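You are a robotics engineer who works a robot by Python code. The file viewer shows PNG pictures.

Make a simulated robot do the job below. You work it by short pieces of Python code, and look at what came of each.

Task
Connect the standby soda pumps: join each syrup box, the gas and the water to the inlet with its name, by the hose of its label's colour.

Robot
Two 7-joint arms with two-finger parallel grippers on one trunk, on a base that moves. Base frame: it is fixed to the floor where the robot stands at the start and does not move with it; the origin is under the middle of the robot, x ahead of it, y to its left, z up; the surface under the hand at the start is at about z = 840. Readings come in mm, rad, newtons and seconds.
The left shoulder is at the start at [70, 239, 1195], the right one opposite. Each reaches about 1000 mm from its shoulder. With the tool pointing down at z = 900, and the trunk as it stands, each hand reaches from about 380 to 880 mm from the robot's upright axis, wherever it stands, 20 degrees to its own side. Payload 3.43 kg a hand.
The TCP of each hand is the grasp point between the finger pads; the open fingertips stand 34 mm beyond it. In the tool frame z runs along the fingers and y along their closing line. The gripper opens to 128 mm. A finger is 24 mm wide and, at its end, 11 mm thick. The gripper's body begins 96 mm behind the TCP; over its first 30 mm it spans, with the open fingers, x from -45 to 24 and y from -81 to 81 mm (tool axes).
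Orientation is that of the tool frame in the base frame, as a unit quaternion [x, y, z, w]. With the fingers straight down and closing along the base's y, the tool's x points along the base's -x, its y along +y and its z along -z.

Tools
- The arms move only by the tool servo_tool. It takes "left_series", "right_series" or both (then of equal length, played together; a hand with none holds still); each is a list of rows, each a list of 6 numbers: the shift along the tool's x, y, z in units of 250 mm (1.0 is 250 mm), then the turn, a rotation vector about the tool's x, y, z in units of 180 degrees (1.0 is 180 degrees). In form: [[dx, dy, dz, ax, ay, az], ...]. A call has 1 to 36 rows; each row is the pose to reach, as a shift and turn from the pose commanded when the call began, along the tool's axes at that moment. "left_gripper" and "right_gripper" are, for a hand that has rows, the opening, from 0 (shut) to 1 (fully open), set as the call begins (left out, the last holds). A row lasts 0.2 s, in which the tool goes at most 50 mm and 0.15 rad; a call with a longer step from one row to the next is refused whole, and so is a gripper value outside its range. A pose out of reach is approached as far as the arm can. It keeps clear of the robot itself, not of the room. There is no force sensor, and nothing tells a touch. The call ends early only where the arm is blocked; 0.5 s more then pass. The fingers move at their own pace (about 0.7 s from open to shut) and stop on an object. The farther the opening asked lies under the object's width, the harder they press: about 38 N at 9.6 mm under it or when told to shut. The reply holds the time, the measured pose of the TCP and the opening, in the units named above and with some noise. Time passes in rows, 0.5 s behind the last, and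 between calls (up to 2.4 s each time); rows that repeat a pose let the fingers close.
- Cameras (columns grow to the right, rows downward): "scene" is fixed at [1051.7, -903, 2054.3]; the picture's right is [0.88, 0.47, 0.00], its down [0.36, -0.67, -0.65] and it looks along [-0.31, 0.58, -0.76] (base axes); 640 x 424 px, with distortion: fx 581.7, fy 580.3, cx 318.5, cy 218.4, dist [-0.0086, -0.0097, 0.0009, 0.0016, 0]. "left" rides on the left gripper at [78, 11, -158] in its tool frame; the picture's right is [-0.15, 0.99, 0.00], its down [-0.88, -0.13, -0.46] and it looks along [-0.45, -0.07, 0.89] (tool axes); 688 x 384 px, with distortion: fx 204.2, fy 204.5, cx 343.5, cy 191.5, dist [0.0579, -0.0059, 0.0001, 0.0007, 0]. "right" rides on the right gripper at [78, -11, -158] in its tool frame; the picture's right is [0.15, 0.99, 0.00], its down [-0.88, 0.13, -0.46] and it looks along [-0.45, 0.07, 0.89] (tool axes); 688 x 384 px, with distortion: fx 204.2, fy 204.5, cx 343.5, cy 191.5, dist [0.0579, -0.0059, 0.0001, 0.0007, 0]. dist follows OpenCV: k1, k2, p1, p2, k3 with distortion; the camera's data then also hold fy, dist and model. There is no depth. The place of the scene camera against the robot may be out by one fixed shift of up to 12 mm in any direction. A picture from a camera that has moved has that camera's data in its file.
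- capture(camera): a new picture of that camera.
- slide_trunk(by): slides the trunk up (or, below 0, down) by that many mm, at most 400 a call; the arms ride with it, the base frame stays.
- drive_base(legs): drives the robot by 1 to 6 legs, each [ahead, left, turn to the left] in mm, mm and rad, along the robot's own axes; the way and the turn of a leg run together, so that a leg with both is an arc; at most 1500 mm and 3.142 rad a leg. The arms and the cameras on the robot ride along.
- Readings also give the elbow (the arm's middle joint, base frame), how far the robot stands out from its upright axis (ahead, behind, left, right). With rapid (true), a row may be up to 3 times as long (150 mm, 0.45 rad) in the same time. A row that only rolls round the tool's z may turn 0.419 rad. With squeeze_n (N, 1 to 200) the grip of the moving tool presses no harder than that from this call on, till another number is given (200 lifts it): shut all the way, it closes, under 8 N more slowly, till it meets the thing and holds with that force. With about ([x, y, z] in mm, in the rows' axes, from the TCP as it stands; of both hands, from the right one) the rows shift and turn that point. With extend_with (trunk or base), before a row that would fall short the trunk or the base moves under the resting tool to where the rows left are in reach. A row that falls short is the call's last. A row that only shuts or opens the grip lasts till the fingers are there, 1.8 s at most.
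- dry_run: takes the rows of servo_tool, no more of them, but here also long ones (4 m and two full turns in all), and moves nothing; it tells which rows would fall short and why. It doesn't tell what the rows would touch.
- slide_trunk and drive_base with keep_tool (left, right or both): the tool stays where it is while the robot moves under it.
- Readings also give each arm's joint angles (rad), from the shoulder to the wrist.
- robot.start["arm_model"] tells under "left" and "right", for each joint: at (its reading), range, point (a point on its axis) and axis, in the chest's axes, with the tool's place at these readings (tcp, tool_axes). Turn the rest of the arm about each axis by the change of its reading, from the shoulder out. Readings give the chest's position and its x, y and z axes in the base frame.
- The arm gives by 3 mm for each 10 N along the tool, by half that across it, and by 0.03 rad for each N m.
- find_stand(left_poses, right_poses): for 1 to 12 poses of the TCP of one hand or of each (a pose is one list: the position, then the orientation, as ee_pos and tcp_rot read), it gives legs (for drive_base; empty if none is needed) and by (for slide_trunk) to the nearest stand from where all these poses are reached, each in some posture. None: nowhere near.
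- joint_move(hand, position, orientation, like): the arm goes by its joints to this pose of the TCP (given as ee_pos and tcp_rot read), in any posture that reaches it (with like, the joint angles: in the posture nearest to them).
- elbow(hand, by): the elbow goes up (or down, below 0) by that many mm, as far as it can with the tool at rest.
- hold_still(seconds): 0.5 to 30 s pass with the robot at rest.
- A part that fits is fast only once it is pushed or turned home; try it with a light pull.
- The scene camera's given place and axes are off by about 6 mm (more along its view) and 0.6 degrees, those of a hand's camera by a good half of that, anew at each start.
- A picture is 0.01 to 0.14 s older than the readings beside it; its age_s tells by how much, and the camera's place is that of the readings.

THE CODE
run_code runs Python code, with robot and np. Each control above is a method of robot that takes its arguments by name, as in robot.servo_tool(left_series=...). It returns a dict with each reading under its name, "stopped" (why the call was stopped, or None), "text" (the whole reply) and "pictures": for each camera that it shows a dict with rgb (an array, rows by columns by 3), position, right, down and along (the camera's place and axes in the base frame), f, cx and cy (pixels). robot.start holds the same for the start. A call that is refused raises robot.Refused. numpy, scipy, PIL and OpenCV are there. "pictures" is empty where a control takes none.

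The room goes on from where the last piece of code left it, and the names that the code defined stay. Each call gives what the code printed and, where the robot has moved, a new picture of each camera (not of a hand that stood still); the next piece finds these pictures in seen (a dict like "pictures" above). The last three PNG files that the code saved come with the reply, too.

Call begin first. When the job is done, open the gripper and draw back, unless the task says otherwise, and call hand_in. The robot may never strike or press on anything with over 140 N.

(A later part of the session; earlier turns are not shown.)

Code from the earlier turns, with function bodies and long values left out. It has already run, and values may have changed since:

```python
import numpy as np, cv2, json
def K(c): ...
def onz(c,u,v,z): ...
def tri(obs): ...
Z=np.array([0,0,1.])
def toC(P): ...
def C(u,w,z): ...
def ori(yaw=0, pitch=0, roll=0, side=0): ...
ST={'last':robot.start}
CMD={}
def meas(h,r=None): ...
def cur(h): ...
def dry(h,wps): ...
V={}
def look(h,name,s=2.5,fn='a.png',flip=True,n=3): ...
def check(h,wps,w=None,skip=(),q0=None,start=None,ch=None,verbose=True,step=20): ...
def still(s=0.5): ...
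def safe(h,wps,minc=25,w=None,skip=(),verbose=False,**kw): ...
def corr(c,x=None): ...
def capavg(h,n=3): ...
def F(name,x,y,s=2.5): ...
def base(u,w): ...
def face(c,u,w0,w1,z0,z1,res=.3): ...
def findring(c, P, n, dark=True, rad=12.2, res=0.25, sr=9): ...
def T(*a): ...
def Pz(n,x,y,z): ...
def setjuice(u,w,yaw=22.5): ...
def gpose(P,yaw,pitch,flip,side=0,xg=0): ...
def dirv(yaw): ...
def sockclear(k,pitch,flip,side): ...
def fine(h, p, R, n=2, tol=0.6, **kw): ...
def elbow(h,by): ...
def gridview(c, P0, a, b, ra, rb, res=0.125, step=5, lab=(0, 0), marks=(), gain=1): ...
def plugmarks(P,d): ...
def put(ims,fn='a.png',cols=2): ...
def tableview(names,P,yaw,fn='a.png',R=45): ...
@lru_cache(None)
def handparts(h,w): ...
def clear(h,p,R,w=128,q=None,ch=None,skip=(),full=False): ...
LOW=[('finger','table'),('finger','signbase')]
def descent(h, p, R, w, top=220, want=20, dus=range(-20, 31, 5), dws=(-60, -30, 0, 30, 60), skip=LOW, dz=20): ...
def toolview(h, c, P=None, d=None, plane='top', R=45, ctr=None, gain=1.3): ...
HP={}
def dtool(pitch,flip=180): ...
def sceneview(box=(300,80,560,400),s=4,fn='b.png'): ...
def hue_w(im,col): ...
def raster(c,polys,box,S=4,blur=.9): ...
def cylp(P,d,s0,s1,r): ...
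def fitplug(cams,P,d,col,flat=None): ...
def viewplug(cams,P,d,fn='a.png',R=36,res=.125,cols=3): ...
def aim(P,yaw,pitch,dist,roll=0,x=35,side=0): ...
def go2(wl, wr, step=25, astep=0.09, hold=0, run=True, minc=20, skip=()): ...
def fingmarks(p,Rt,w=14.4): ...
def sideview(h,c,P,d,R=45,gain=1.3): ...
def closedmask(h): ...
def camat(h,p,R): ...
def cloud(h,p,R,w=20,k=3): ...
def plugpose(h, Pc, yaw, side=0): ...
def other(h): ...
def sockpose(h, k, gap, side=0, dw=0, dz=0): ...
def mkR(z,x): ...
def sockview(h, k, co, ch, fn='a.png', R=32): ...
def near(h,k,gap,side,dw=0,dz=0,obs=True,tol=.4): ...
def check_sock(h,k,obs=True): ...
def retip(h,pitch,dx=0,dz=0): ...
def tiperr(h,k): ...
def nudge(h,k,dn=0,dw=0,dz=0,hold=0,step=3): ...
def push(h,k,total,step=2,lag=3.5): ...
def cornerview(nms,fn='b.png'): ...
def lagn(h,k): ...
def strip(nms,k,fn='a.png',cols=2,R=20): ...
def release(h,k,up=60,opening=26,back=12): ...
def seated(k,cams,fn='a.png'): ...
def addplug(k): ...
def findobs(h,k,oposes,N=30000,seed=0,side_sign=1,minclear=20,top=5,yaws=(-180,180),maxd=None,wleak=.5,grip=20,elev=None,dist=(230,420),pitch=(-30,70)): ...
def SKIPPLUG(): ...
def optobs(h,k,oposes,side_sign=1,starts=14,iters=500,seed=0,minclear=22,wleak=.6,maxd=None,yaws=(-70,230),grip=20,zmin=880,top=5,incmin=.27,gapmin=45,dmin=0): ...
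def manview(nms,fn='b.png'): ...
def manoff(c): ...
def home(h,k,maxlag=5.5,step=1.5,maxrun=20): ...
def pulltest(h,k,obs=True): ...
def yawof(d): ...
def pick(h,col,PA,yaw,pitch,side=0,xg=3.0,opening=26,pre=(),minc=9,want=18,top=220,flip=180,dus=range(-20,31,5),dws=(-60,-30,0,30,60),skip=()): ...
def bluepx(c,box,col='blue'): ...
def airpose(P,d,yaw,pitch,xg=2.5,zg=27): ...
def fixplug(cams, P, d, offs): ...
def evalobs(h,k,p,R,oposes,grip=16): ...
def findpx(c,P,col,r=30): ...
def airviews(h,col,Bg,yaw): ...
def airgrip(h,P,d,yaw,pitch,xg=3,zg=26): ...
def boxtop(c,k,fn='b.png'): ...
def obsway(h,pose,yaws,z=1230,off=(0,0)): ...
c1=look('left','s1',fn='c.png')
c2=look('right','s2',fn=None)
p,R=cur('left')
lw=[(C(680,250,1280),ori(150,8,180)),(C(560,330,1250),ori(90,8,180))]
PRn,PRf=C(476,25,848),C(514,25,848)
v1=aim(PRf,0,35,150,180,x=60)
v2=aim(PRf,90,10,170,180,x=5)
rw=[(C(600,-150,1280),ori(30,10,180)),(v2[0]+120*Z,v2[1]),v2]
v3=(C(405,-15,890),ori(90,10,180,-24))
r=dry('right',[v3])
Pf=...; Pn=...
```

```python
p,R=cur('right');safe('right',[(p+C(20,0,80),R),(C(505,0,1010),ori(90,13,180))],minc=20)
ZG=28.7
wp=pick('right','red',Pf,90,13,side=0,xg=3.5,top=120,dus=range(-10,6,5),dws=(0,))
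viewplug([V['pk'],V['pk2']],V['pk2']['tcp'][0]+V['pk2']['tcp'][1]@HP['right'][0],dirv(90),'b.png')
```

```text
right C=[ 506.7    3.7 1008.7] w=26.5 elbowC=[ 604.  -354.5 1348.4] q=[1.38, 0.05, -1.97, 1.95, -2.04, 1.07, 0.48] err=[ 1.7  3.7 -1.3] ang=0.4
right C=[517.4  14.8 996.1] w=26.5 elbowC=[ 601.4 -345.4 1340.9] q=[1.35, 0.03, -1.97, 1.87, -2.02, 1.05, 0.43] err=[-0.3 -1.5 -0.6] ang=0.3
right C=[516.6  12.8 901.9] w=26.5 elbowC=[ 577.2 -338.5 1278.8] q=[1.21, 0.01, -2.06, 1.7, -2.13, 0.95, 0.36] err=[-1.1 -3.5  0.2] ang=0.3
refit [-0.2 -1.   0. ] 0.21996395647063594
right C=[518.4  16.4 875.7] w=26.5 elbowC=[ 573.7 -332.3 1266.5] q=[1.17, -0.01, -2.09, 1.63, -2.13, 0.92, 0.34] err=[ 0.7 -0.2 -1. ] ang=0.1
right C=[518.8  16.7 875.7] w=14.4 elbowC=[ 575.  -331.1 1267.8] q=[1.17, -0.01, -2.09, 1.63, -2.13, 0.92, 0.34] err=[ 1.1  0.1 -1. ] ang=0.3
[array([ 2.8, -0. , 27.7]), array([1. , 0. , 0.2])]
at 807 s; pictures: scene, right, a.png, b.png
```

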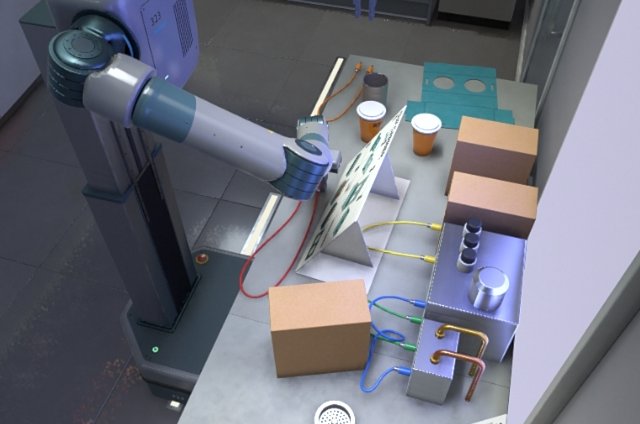

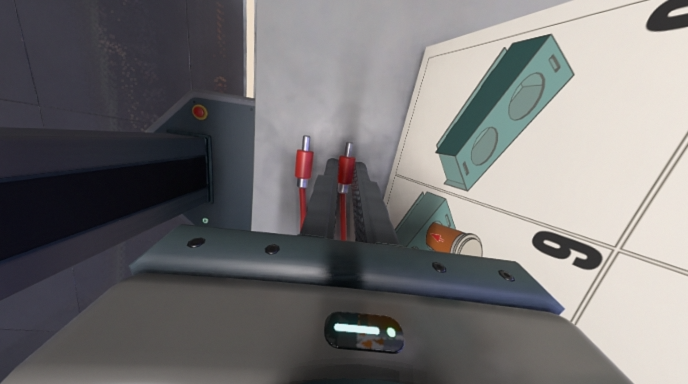

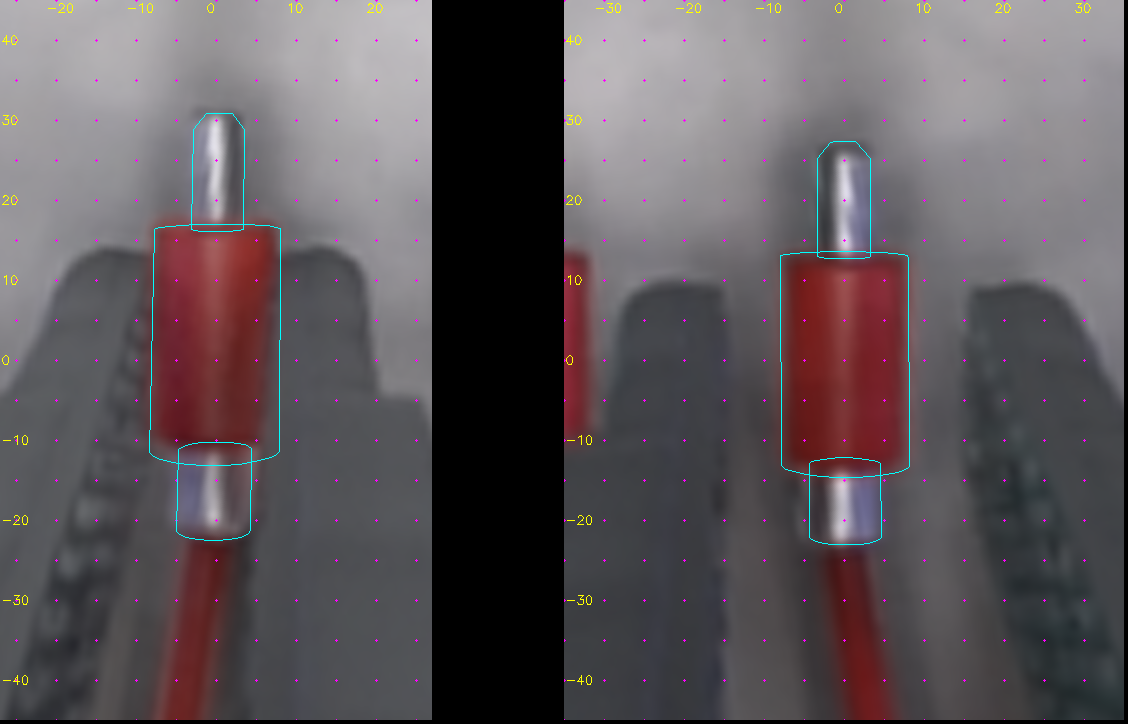

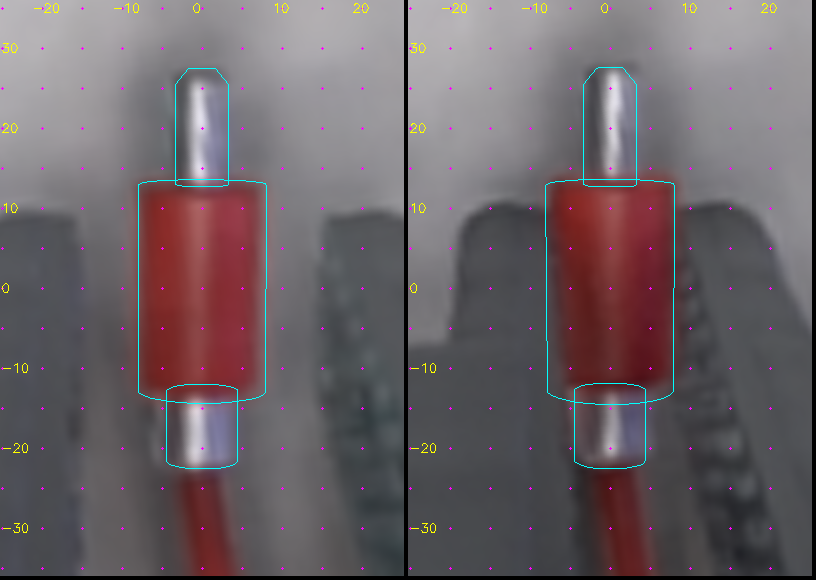

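```python
HP['right'][0][0]=3.3
CMD.pop('right',None);p,R=meas('right')
rw=[(p+C(0,0,30),R),(p+C(0,-30,140),R),(C(540,-150,1180),ori(70,13,180)),(C(580,-340,1300),ori(35,13,180))]
check('right',rw,skip=LOW);safe('right',rw,minc=15,skip=LOW,step=22)
v2=aim(Pn,90,13,170,180,x=5)
lw=[(C(490,120,1200),ori(90,10,180)),v2]
check('left',lw);dry('left',lw)
safe('left',lw);still();look('left','la');sceneview((200,0,640,424),2.6);
```

```text
[518.8  16.7 905.7] (29.2, 'finger', 'sign') ikerr 0.000 [1.22, -0.0, -2.06, 1.69, -2.1, 0.95, 0.36]
   [ 518.8  -13.3 1015.7] (45.0, 'finger', 'sign') ikerr 0.000 [1.4, 0.09, -1.97, 1.95, -1.99, 1.05, 0.43]
   [ 540. -150. 1180.] (62.9, 'finger', 'sign') ikerr 0.000 [1.68, 0.46, -1.81, 2.32, -1.78, 1.19, 0.69]
   [ 580. -340. 1300.] (104.3, 'finger', 'sign') ikerr 0.000 [1.95, 0.96, -1.74, 2.37, -1.48, 1.36, 0.81]
right C=[ 581.8 -339.9 1299.8] w=14.4 elbowC=[ 444.1 -696.7 1537.8] q=[1.95, 0.96, -1.73, 2.37, -1.48, 1.36, 0.81] err=[ 1.8  0.1 -0.2] ang=0.2
   [ 490.  120. 1200.] (166.8, 'finger', 'sign') ikerr 0.028 [1.67, 0.85, -1.73, 2.49, 1.58, -1.64, 0.06]
   [ 477.9  -16.6 1014.3] (66.9, 'forearm', 'sign') ikerr 0.025 [1.23, 0.4, -1.85, 2.26, 1.14, -1.68, 0.34]
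every row is in reach
NOT RUN (66.9, 'forearm', 'sign') 0.028161432308790486 [1.23, 0.4, -1.85, 2.26, 1.14, -1.68, 0.34]
at 815 s; pictures: scene, right, a.png, b.png
```

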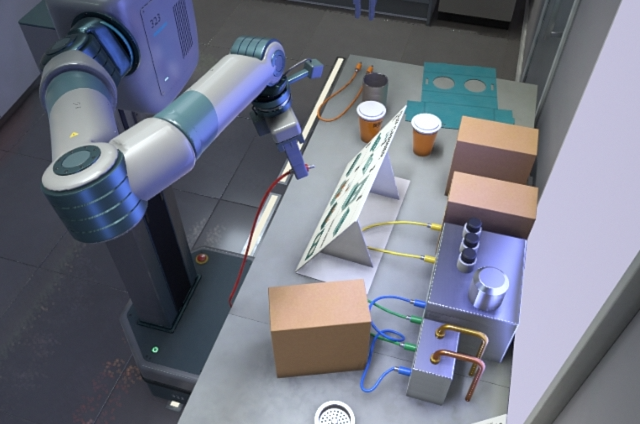

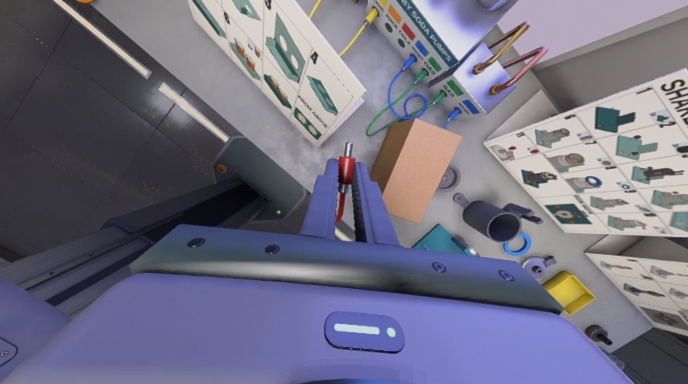

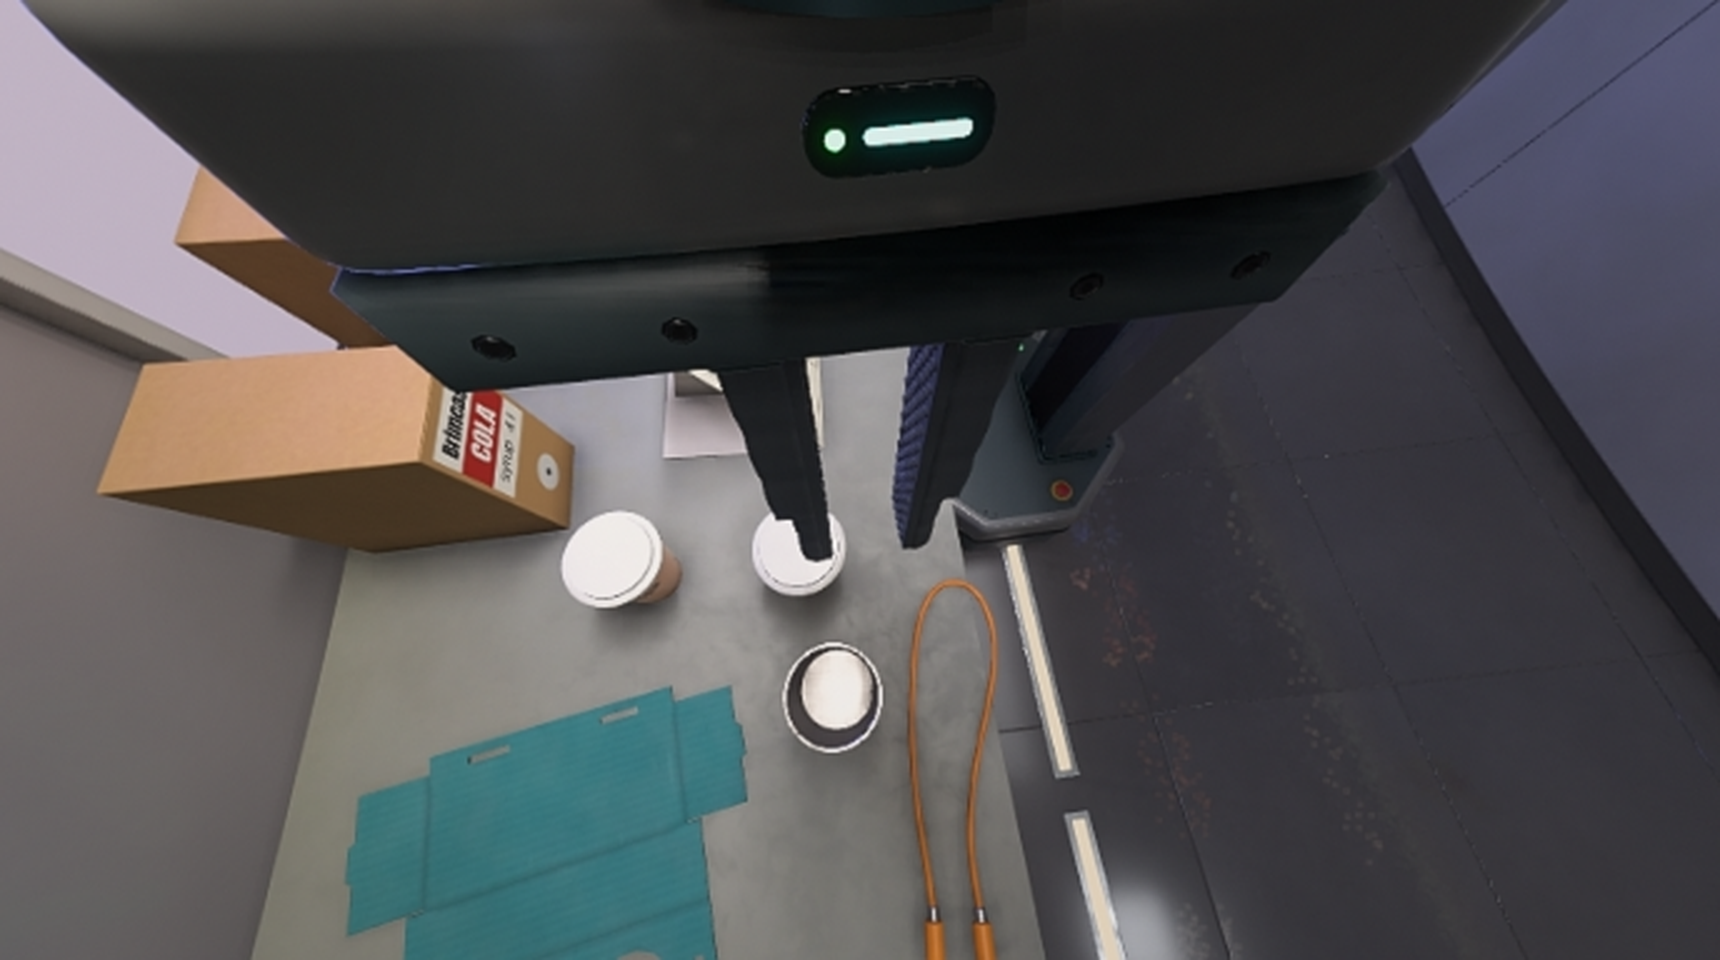

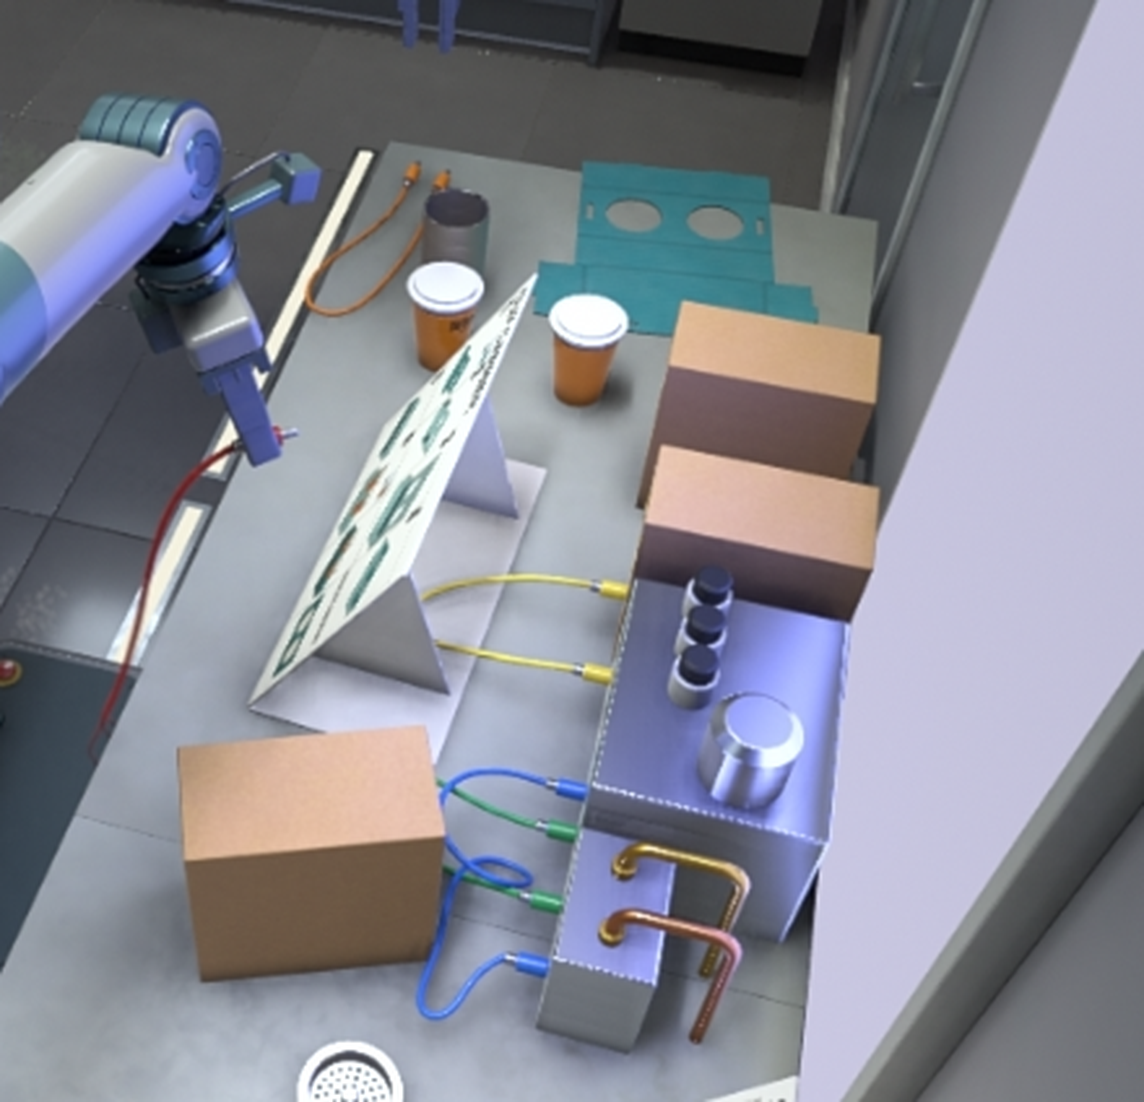

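```python
print([l for l in ST['last']['text'].split('\n') if 'stands out' in l or 'behind' in l])
base(5,-129)
safe('right',[(C(445,-330,1300),ori(10,13,180))],step=10,astep=.05);still(2)
lw=[(C(450,200,1230),ori(-170,5,0)),(C(400,100,1150),ori(-100,35,0))]
check('left',lw);r=dry('left',lw)
if 'every row' in r['text']: safe('left',lw)
still();look('left','la',flip=False);sceneview((100,0,540,424),2.6);
```

```text
['stands out: [513.0, 299.0, 727.0, 645.0]']
None [   0.2 -129.3    0. ] 0.9185925953126991
left C=[ 445.6  329.8 1248.3] w=26.2 elbowC=[ 188.2  519.  1486.1] q=[2.0, 1.33, -1.94, 2.18, 1.58, -1.65, -0.75]
right C=[ 471.1 -339.4 1299.1] w=14.4 elbowC=[ 328.9 -698.  1535.8] q=[1.95, 0.96, -1.73, 2.37, -1.47, 1.36, 0.81]
right C=[ 441.3 -331.4 1301. ] w=14.4 elbowC=[ 347.6 -676.2 1561.5] q=[1.99, 0.88, -1.75, 2.48, -1.52, 1.42, 1.42] err=[-3.7 -1.4  1. ] ang=0.4
   [ 450.  200. 1230.] (229.1, 'finger', 'sign') ikerr 0.000 [1.89, 1.1, -1.9, 2.21, 1.75, -1.48, -1.91]
   [ 400.  100. 1150.] (210.6, 'finger', 'cup1') ikerr 0.000 [1.64, 1.21, -1.98, 2.29, 1.84, -0.85, -0.9]
every row is in reach
left C=[ 398.9   99.5 1149.7] w=26.2 elbowC=[ 236.8  504.  1437. ] q=[1.59, 1.22, -1.93, 2.28, 1.83, -0.87, -0.9] err=[-1.1 -0.5 -0.3] ang=0.4
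at 830 s; pictures: scene, right, left, a.png, b.png
```

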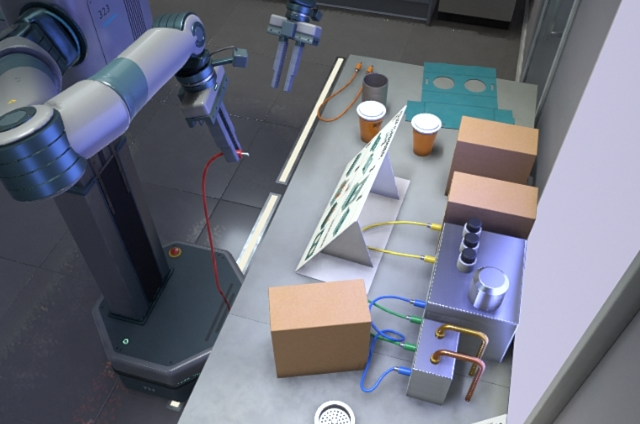

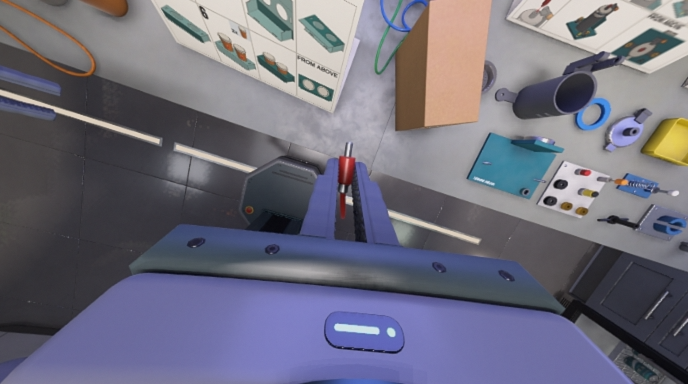

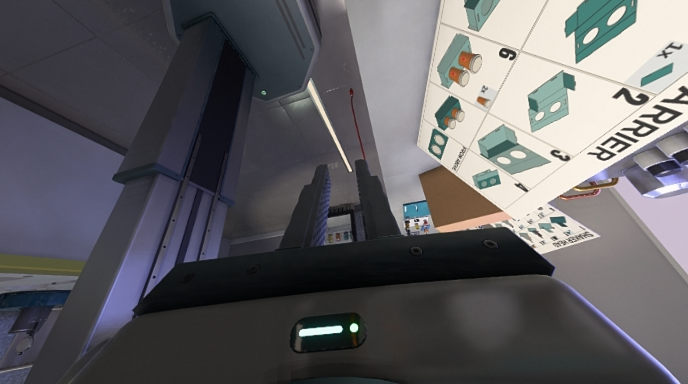

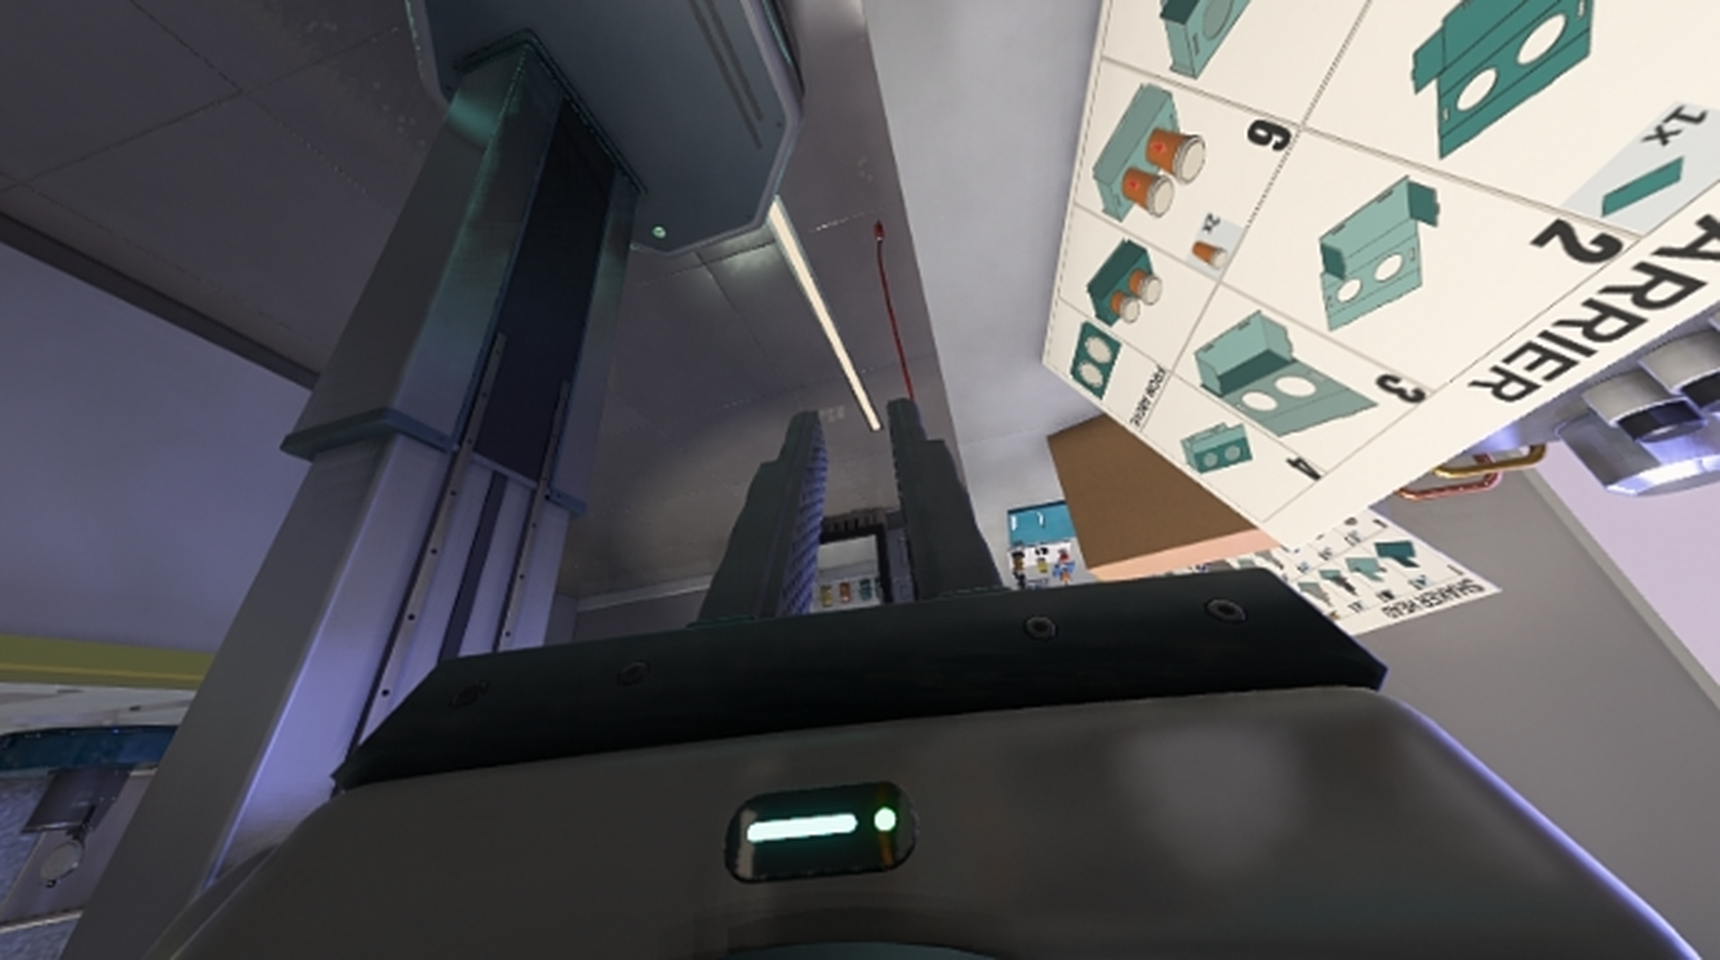

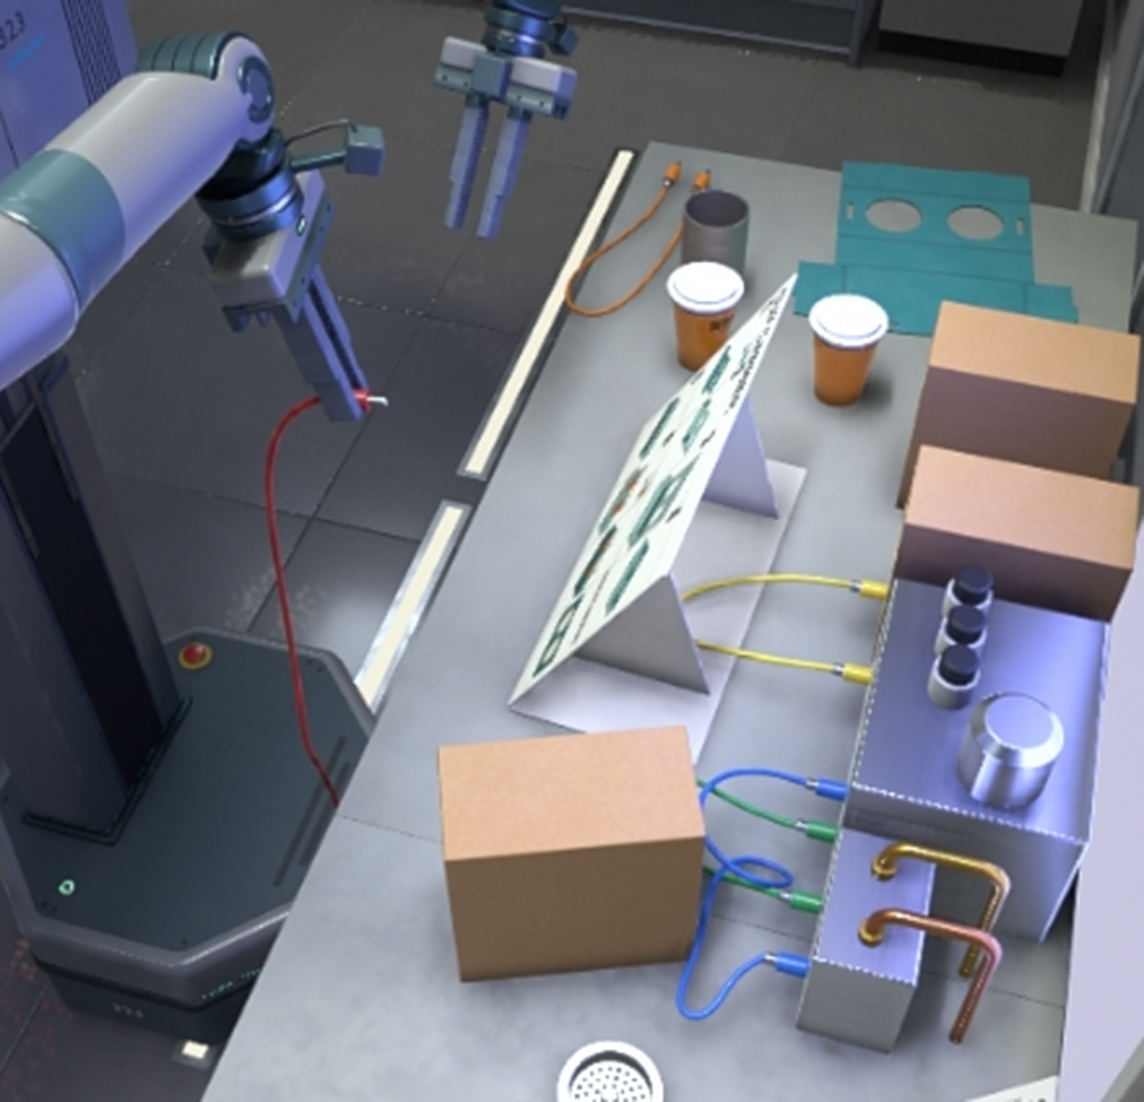

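```python
rw=[(C(435,-315,1500),ori(5,25,180)),(C(412,-295,1720),ori(0,42,180)),(C(405,-270,1860),ori(-10,58,180))]
check('right',rw);r=dry('right',rw)
if 'every row' in r['text']: safe('right',rw,step=18,astep=.05)
safe('left',[(C(420,150,1200),ori(-100,85,0))],grip=44/128)
still(1);look('left','la',flip=False);look('right','ra',fn='c.png',flip=False);cs=sceneview((100,0,540,424),2.6)
```

```text
[ 435. -315. 1500.] (255.2, 'finger', 'juice') ikerr 0.000 [2.35, 0.82, -1.54, 2.32, -1.2, 1.59, 1.44]
   [ 412. -295. 1720.] (351.6, 'upper', 'juice') ikerr 0.000 [2.71, 0.67, -1.49, 1.95, -1.15, 1.76, 1.34]
   [ 405. -270. 1860.] (414.1, 'upper', 'juice') ikerr 0.000 [2.86, 0.47, -1.51, 1.65, -1.36, 1.88, 1.29]
every row is in reach
right C=[ 399.2 -271.2 1861.6] w=14.4 elbowC=[ 190.9 -537.2 1818.3] q=[2.84, 0.47, -1.46, 1.64, -1.38, 1.92, 1.29] err=[-5.8 -1.2  1.6] ang=0.4
left C=[ 420.6  151.2 1200.6] w=44.3 elbowC=[ 171.8  514.4 1344.2] q=[0.76, 1.3, -1.19, 1.83, 2.87, -1.2, -1.9] err=[0.6 1.2 0.6] ang=0.3
at 842 s; pictures: scene, right, left, a.png, c.png, b.png
```

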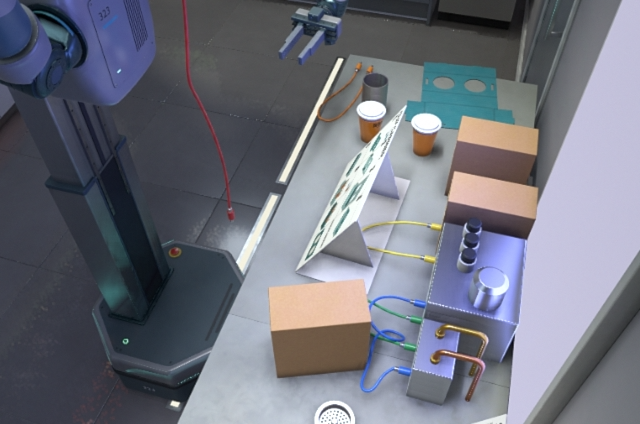

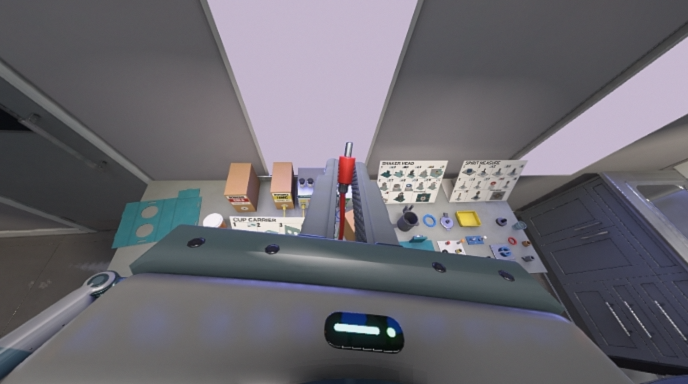

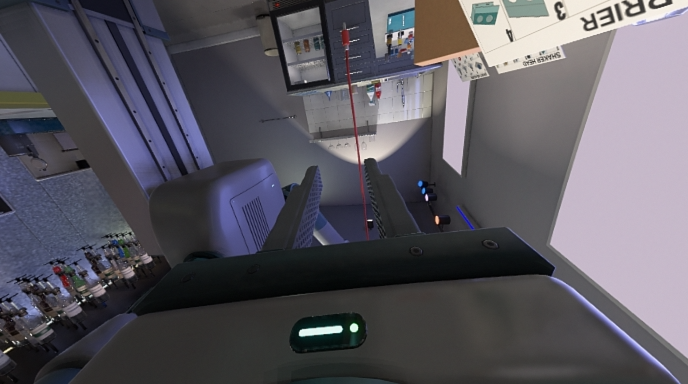

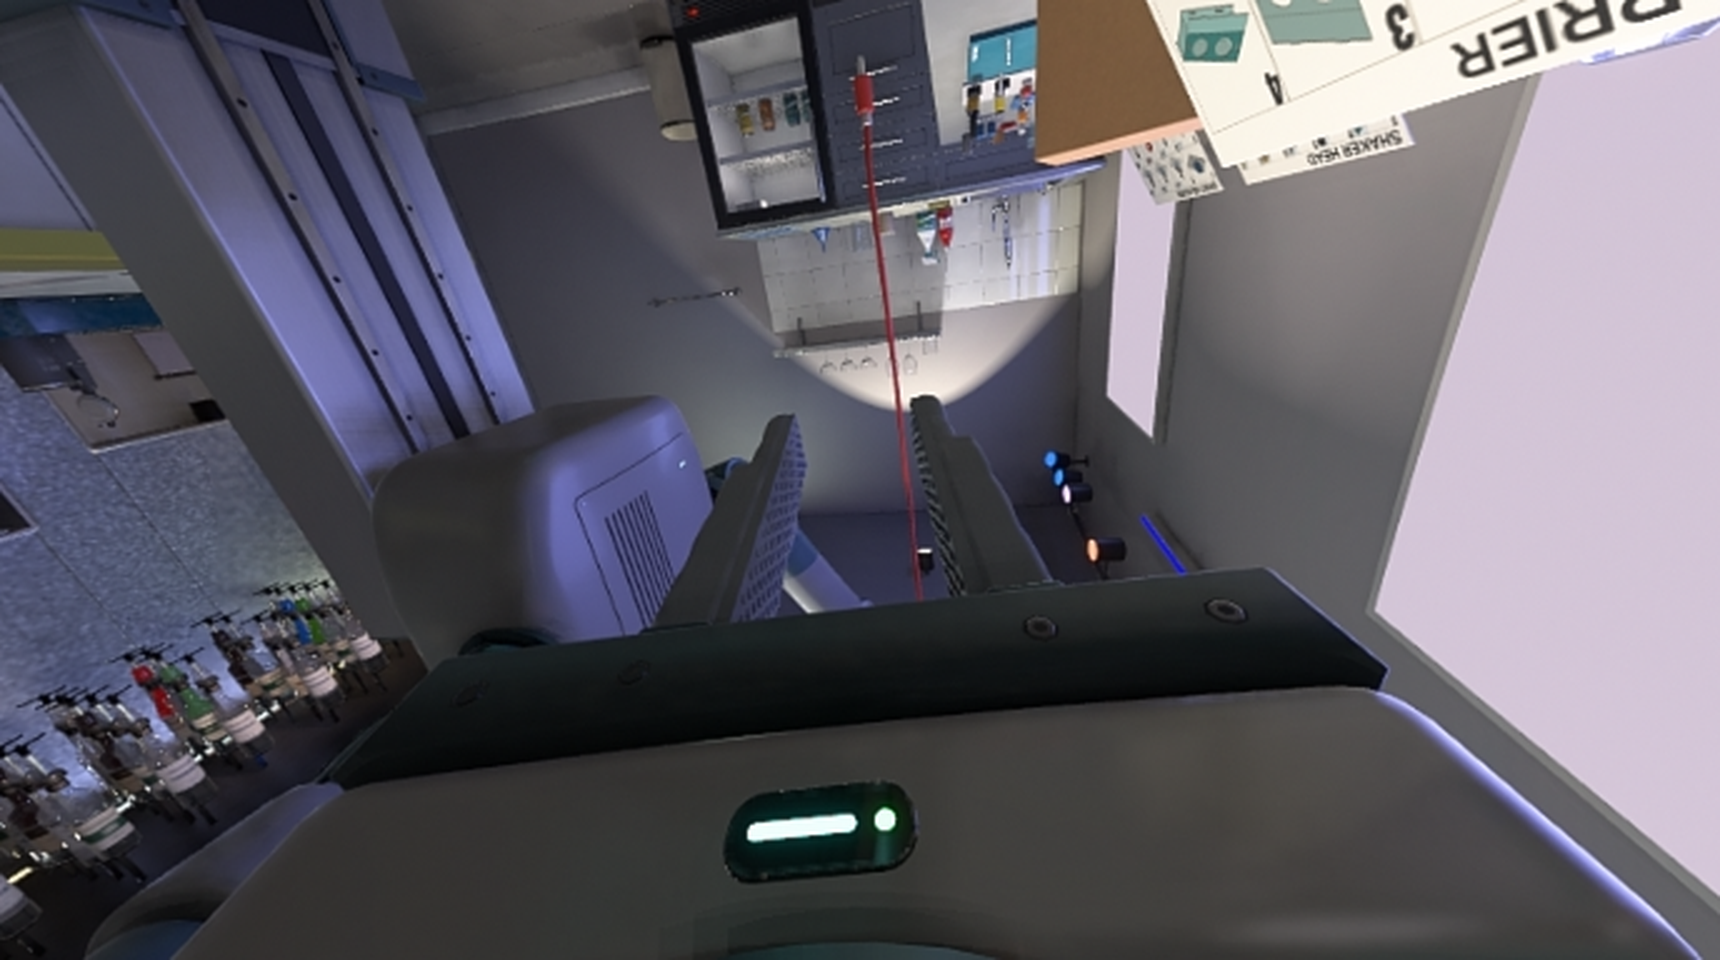

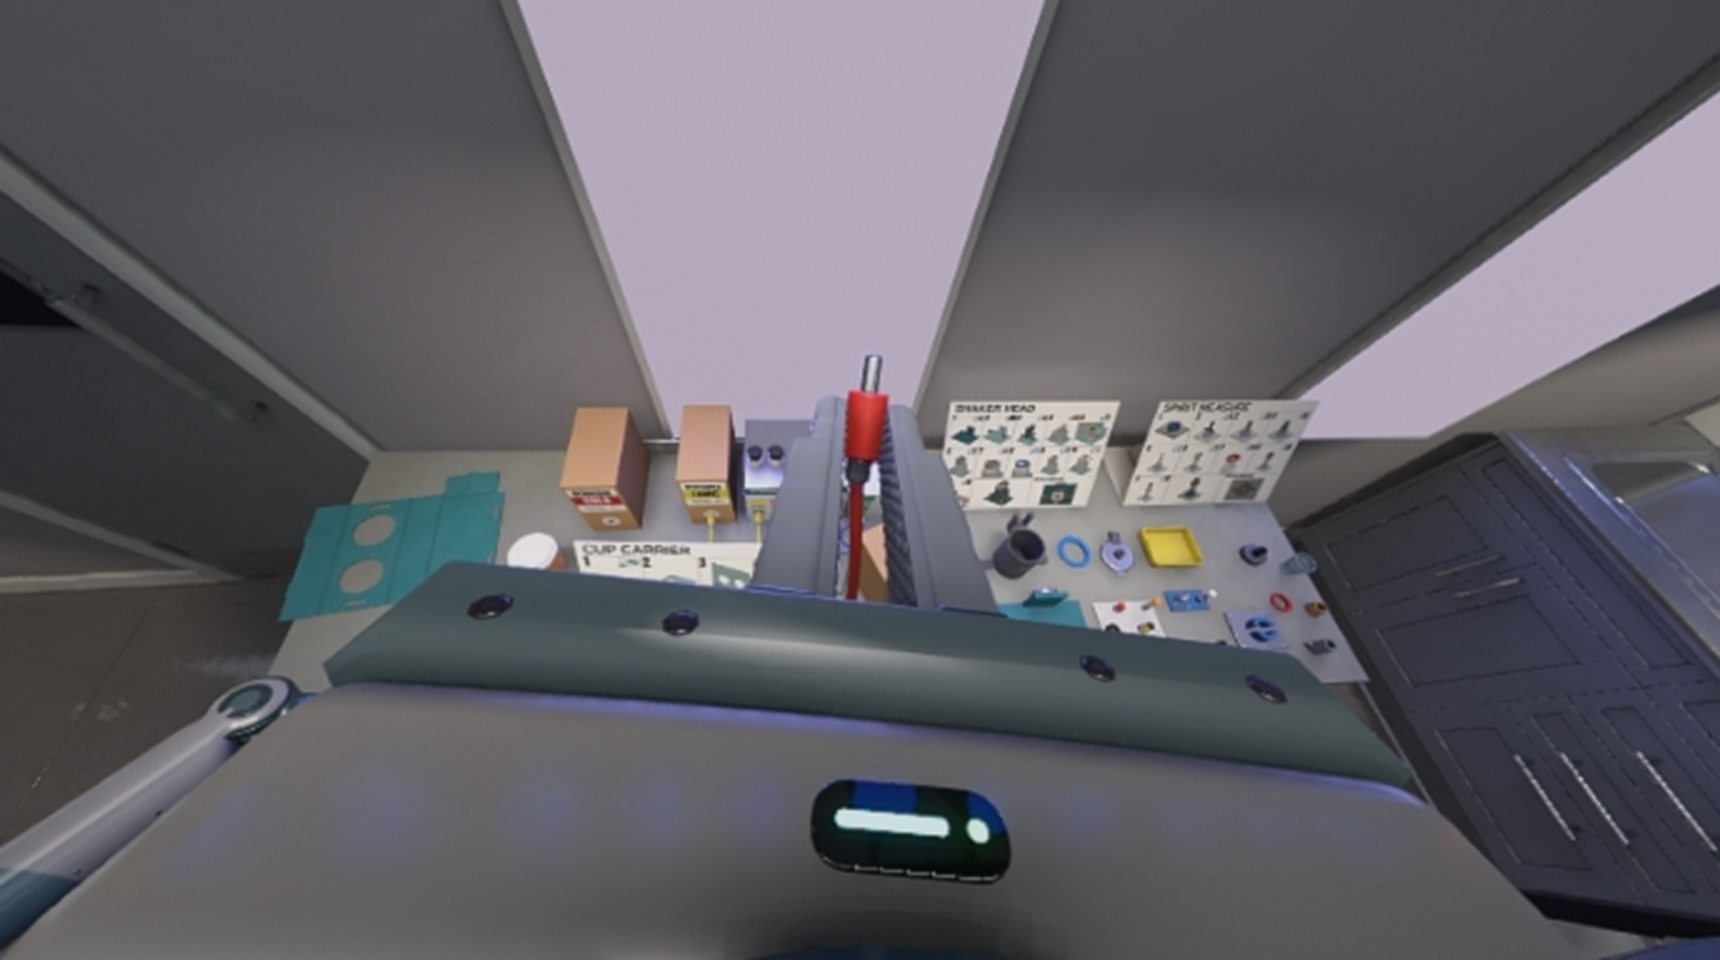

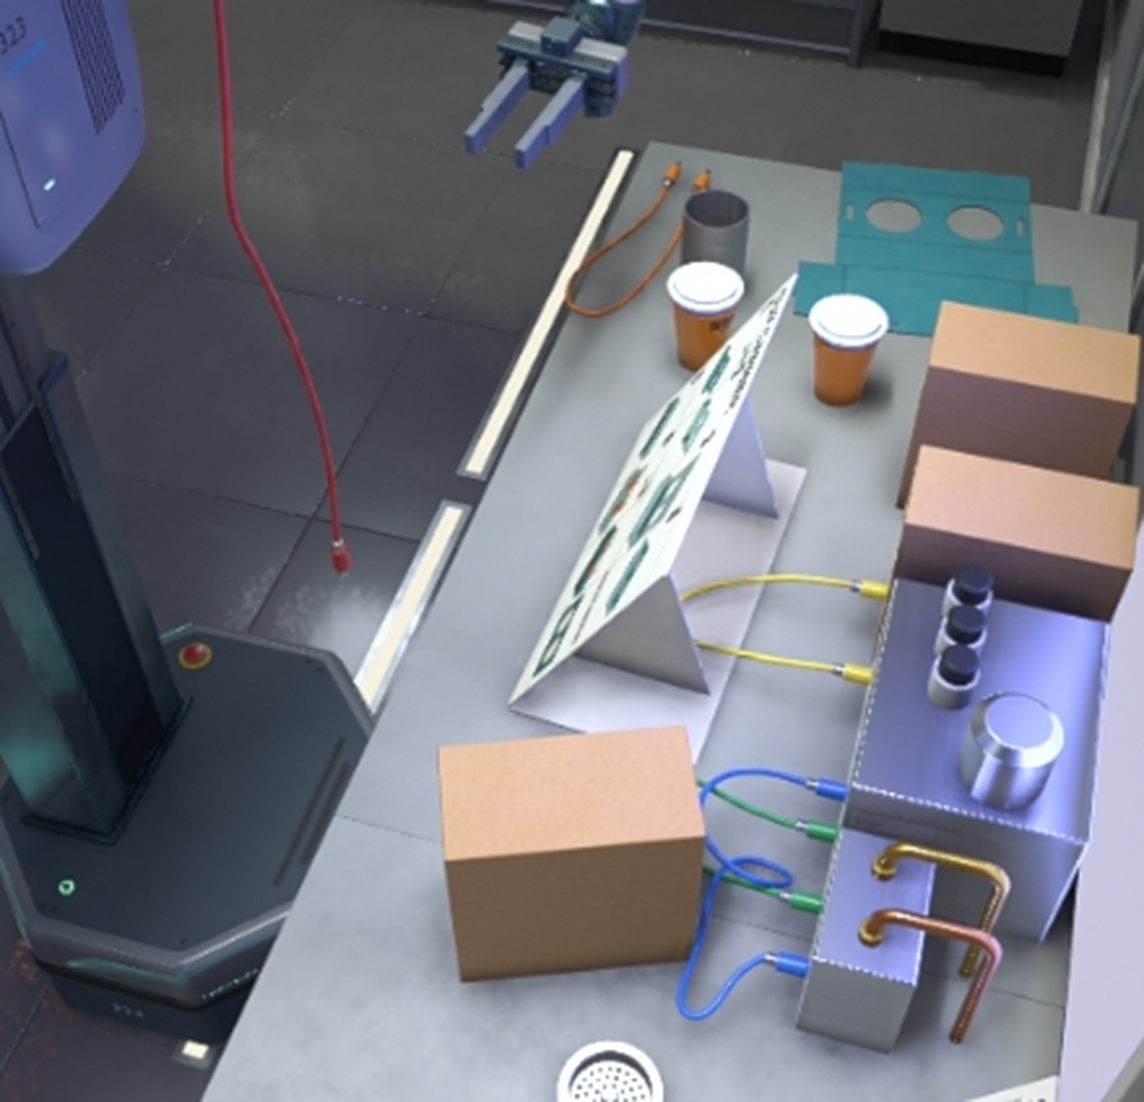

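```python
Bg,e=tri([(corr(cs),100+341/2.6-.5,556/2.6-.5),(corr(V['la']),863/2.5-.5,95/2.5-.5)]);print(toC(Bg),e)
A0=meas('right')[0]
tr=(C(465,-225,1950),ori(-45,72,180))
check('right',[tr]);r=dry('right',[tr])
if 'every row' in r['text']:
    safe('right',[tr],step=8,astep=.035,hold=1);still(10)
    Bg2=Bg+tr[0]-A0+C(0,0,5)
    safe('left',aim(Bg2,-105,78,160));still(1);c1=look('left','d1',flip=False);cs=capavg('scene')
    Bg,e=tri([findpx(c1,Bg2,'red',r=40),findpx(corr(cs),Bg2,'red',r=22)]);print(toC(Bg2),toC(Bg),e)
```

```text
[ 378.  -264.5  995.9] [0.1, 0.1]
   [ 465. -225. 1950.] (445.4, 'upper', 'juice') ikerr 0.004 [2.95, -0.01, -1.96, 1.06, -1.59, 1.99, 1.24]
every row is in reach
right C=[ 458.2 -227.2 1950.6] w=14.4 elbowC=[ 167.7 -341.6 1862.8] q=[2.95, 0.01, -1.91, 1.1, -1.61, 2.01, 1.26] err=[-6.8 -2.2  0.6] ang=0.5
left C=[ 480.   -74.2 1156. ] w=44.3 elbowC=[ 315.2  400.2 1253.5] q=[0.9, 0.81, -1.28, 1.82, 2.46, -0.87, -1.52] err=[-1.1  1.2 -0.6] ang=0.1
[ 442.5 -219.6 1089.1] [ 455.3 -223.2 1084. ] [0.4, 0.4]
at 859 s; pictures: scene, right, left, a.png
```

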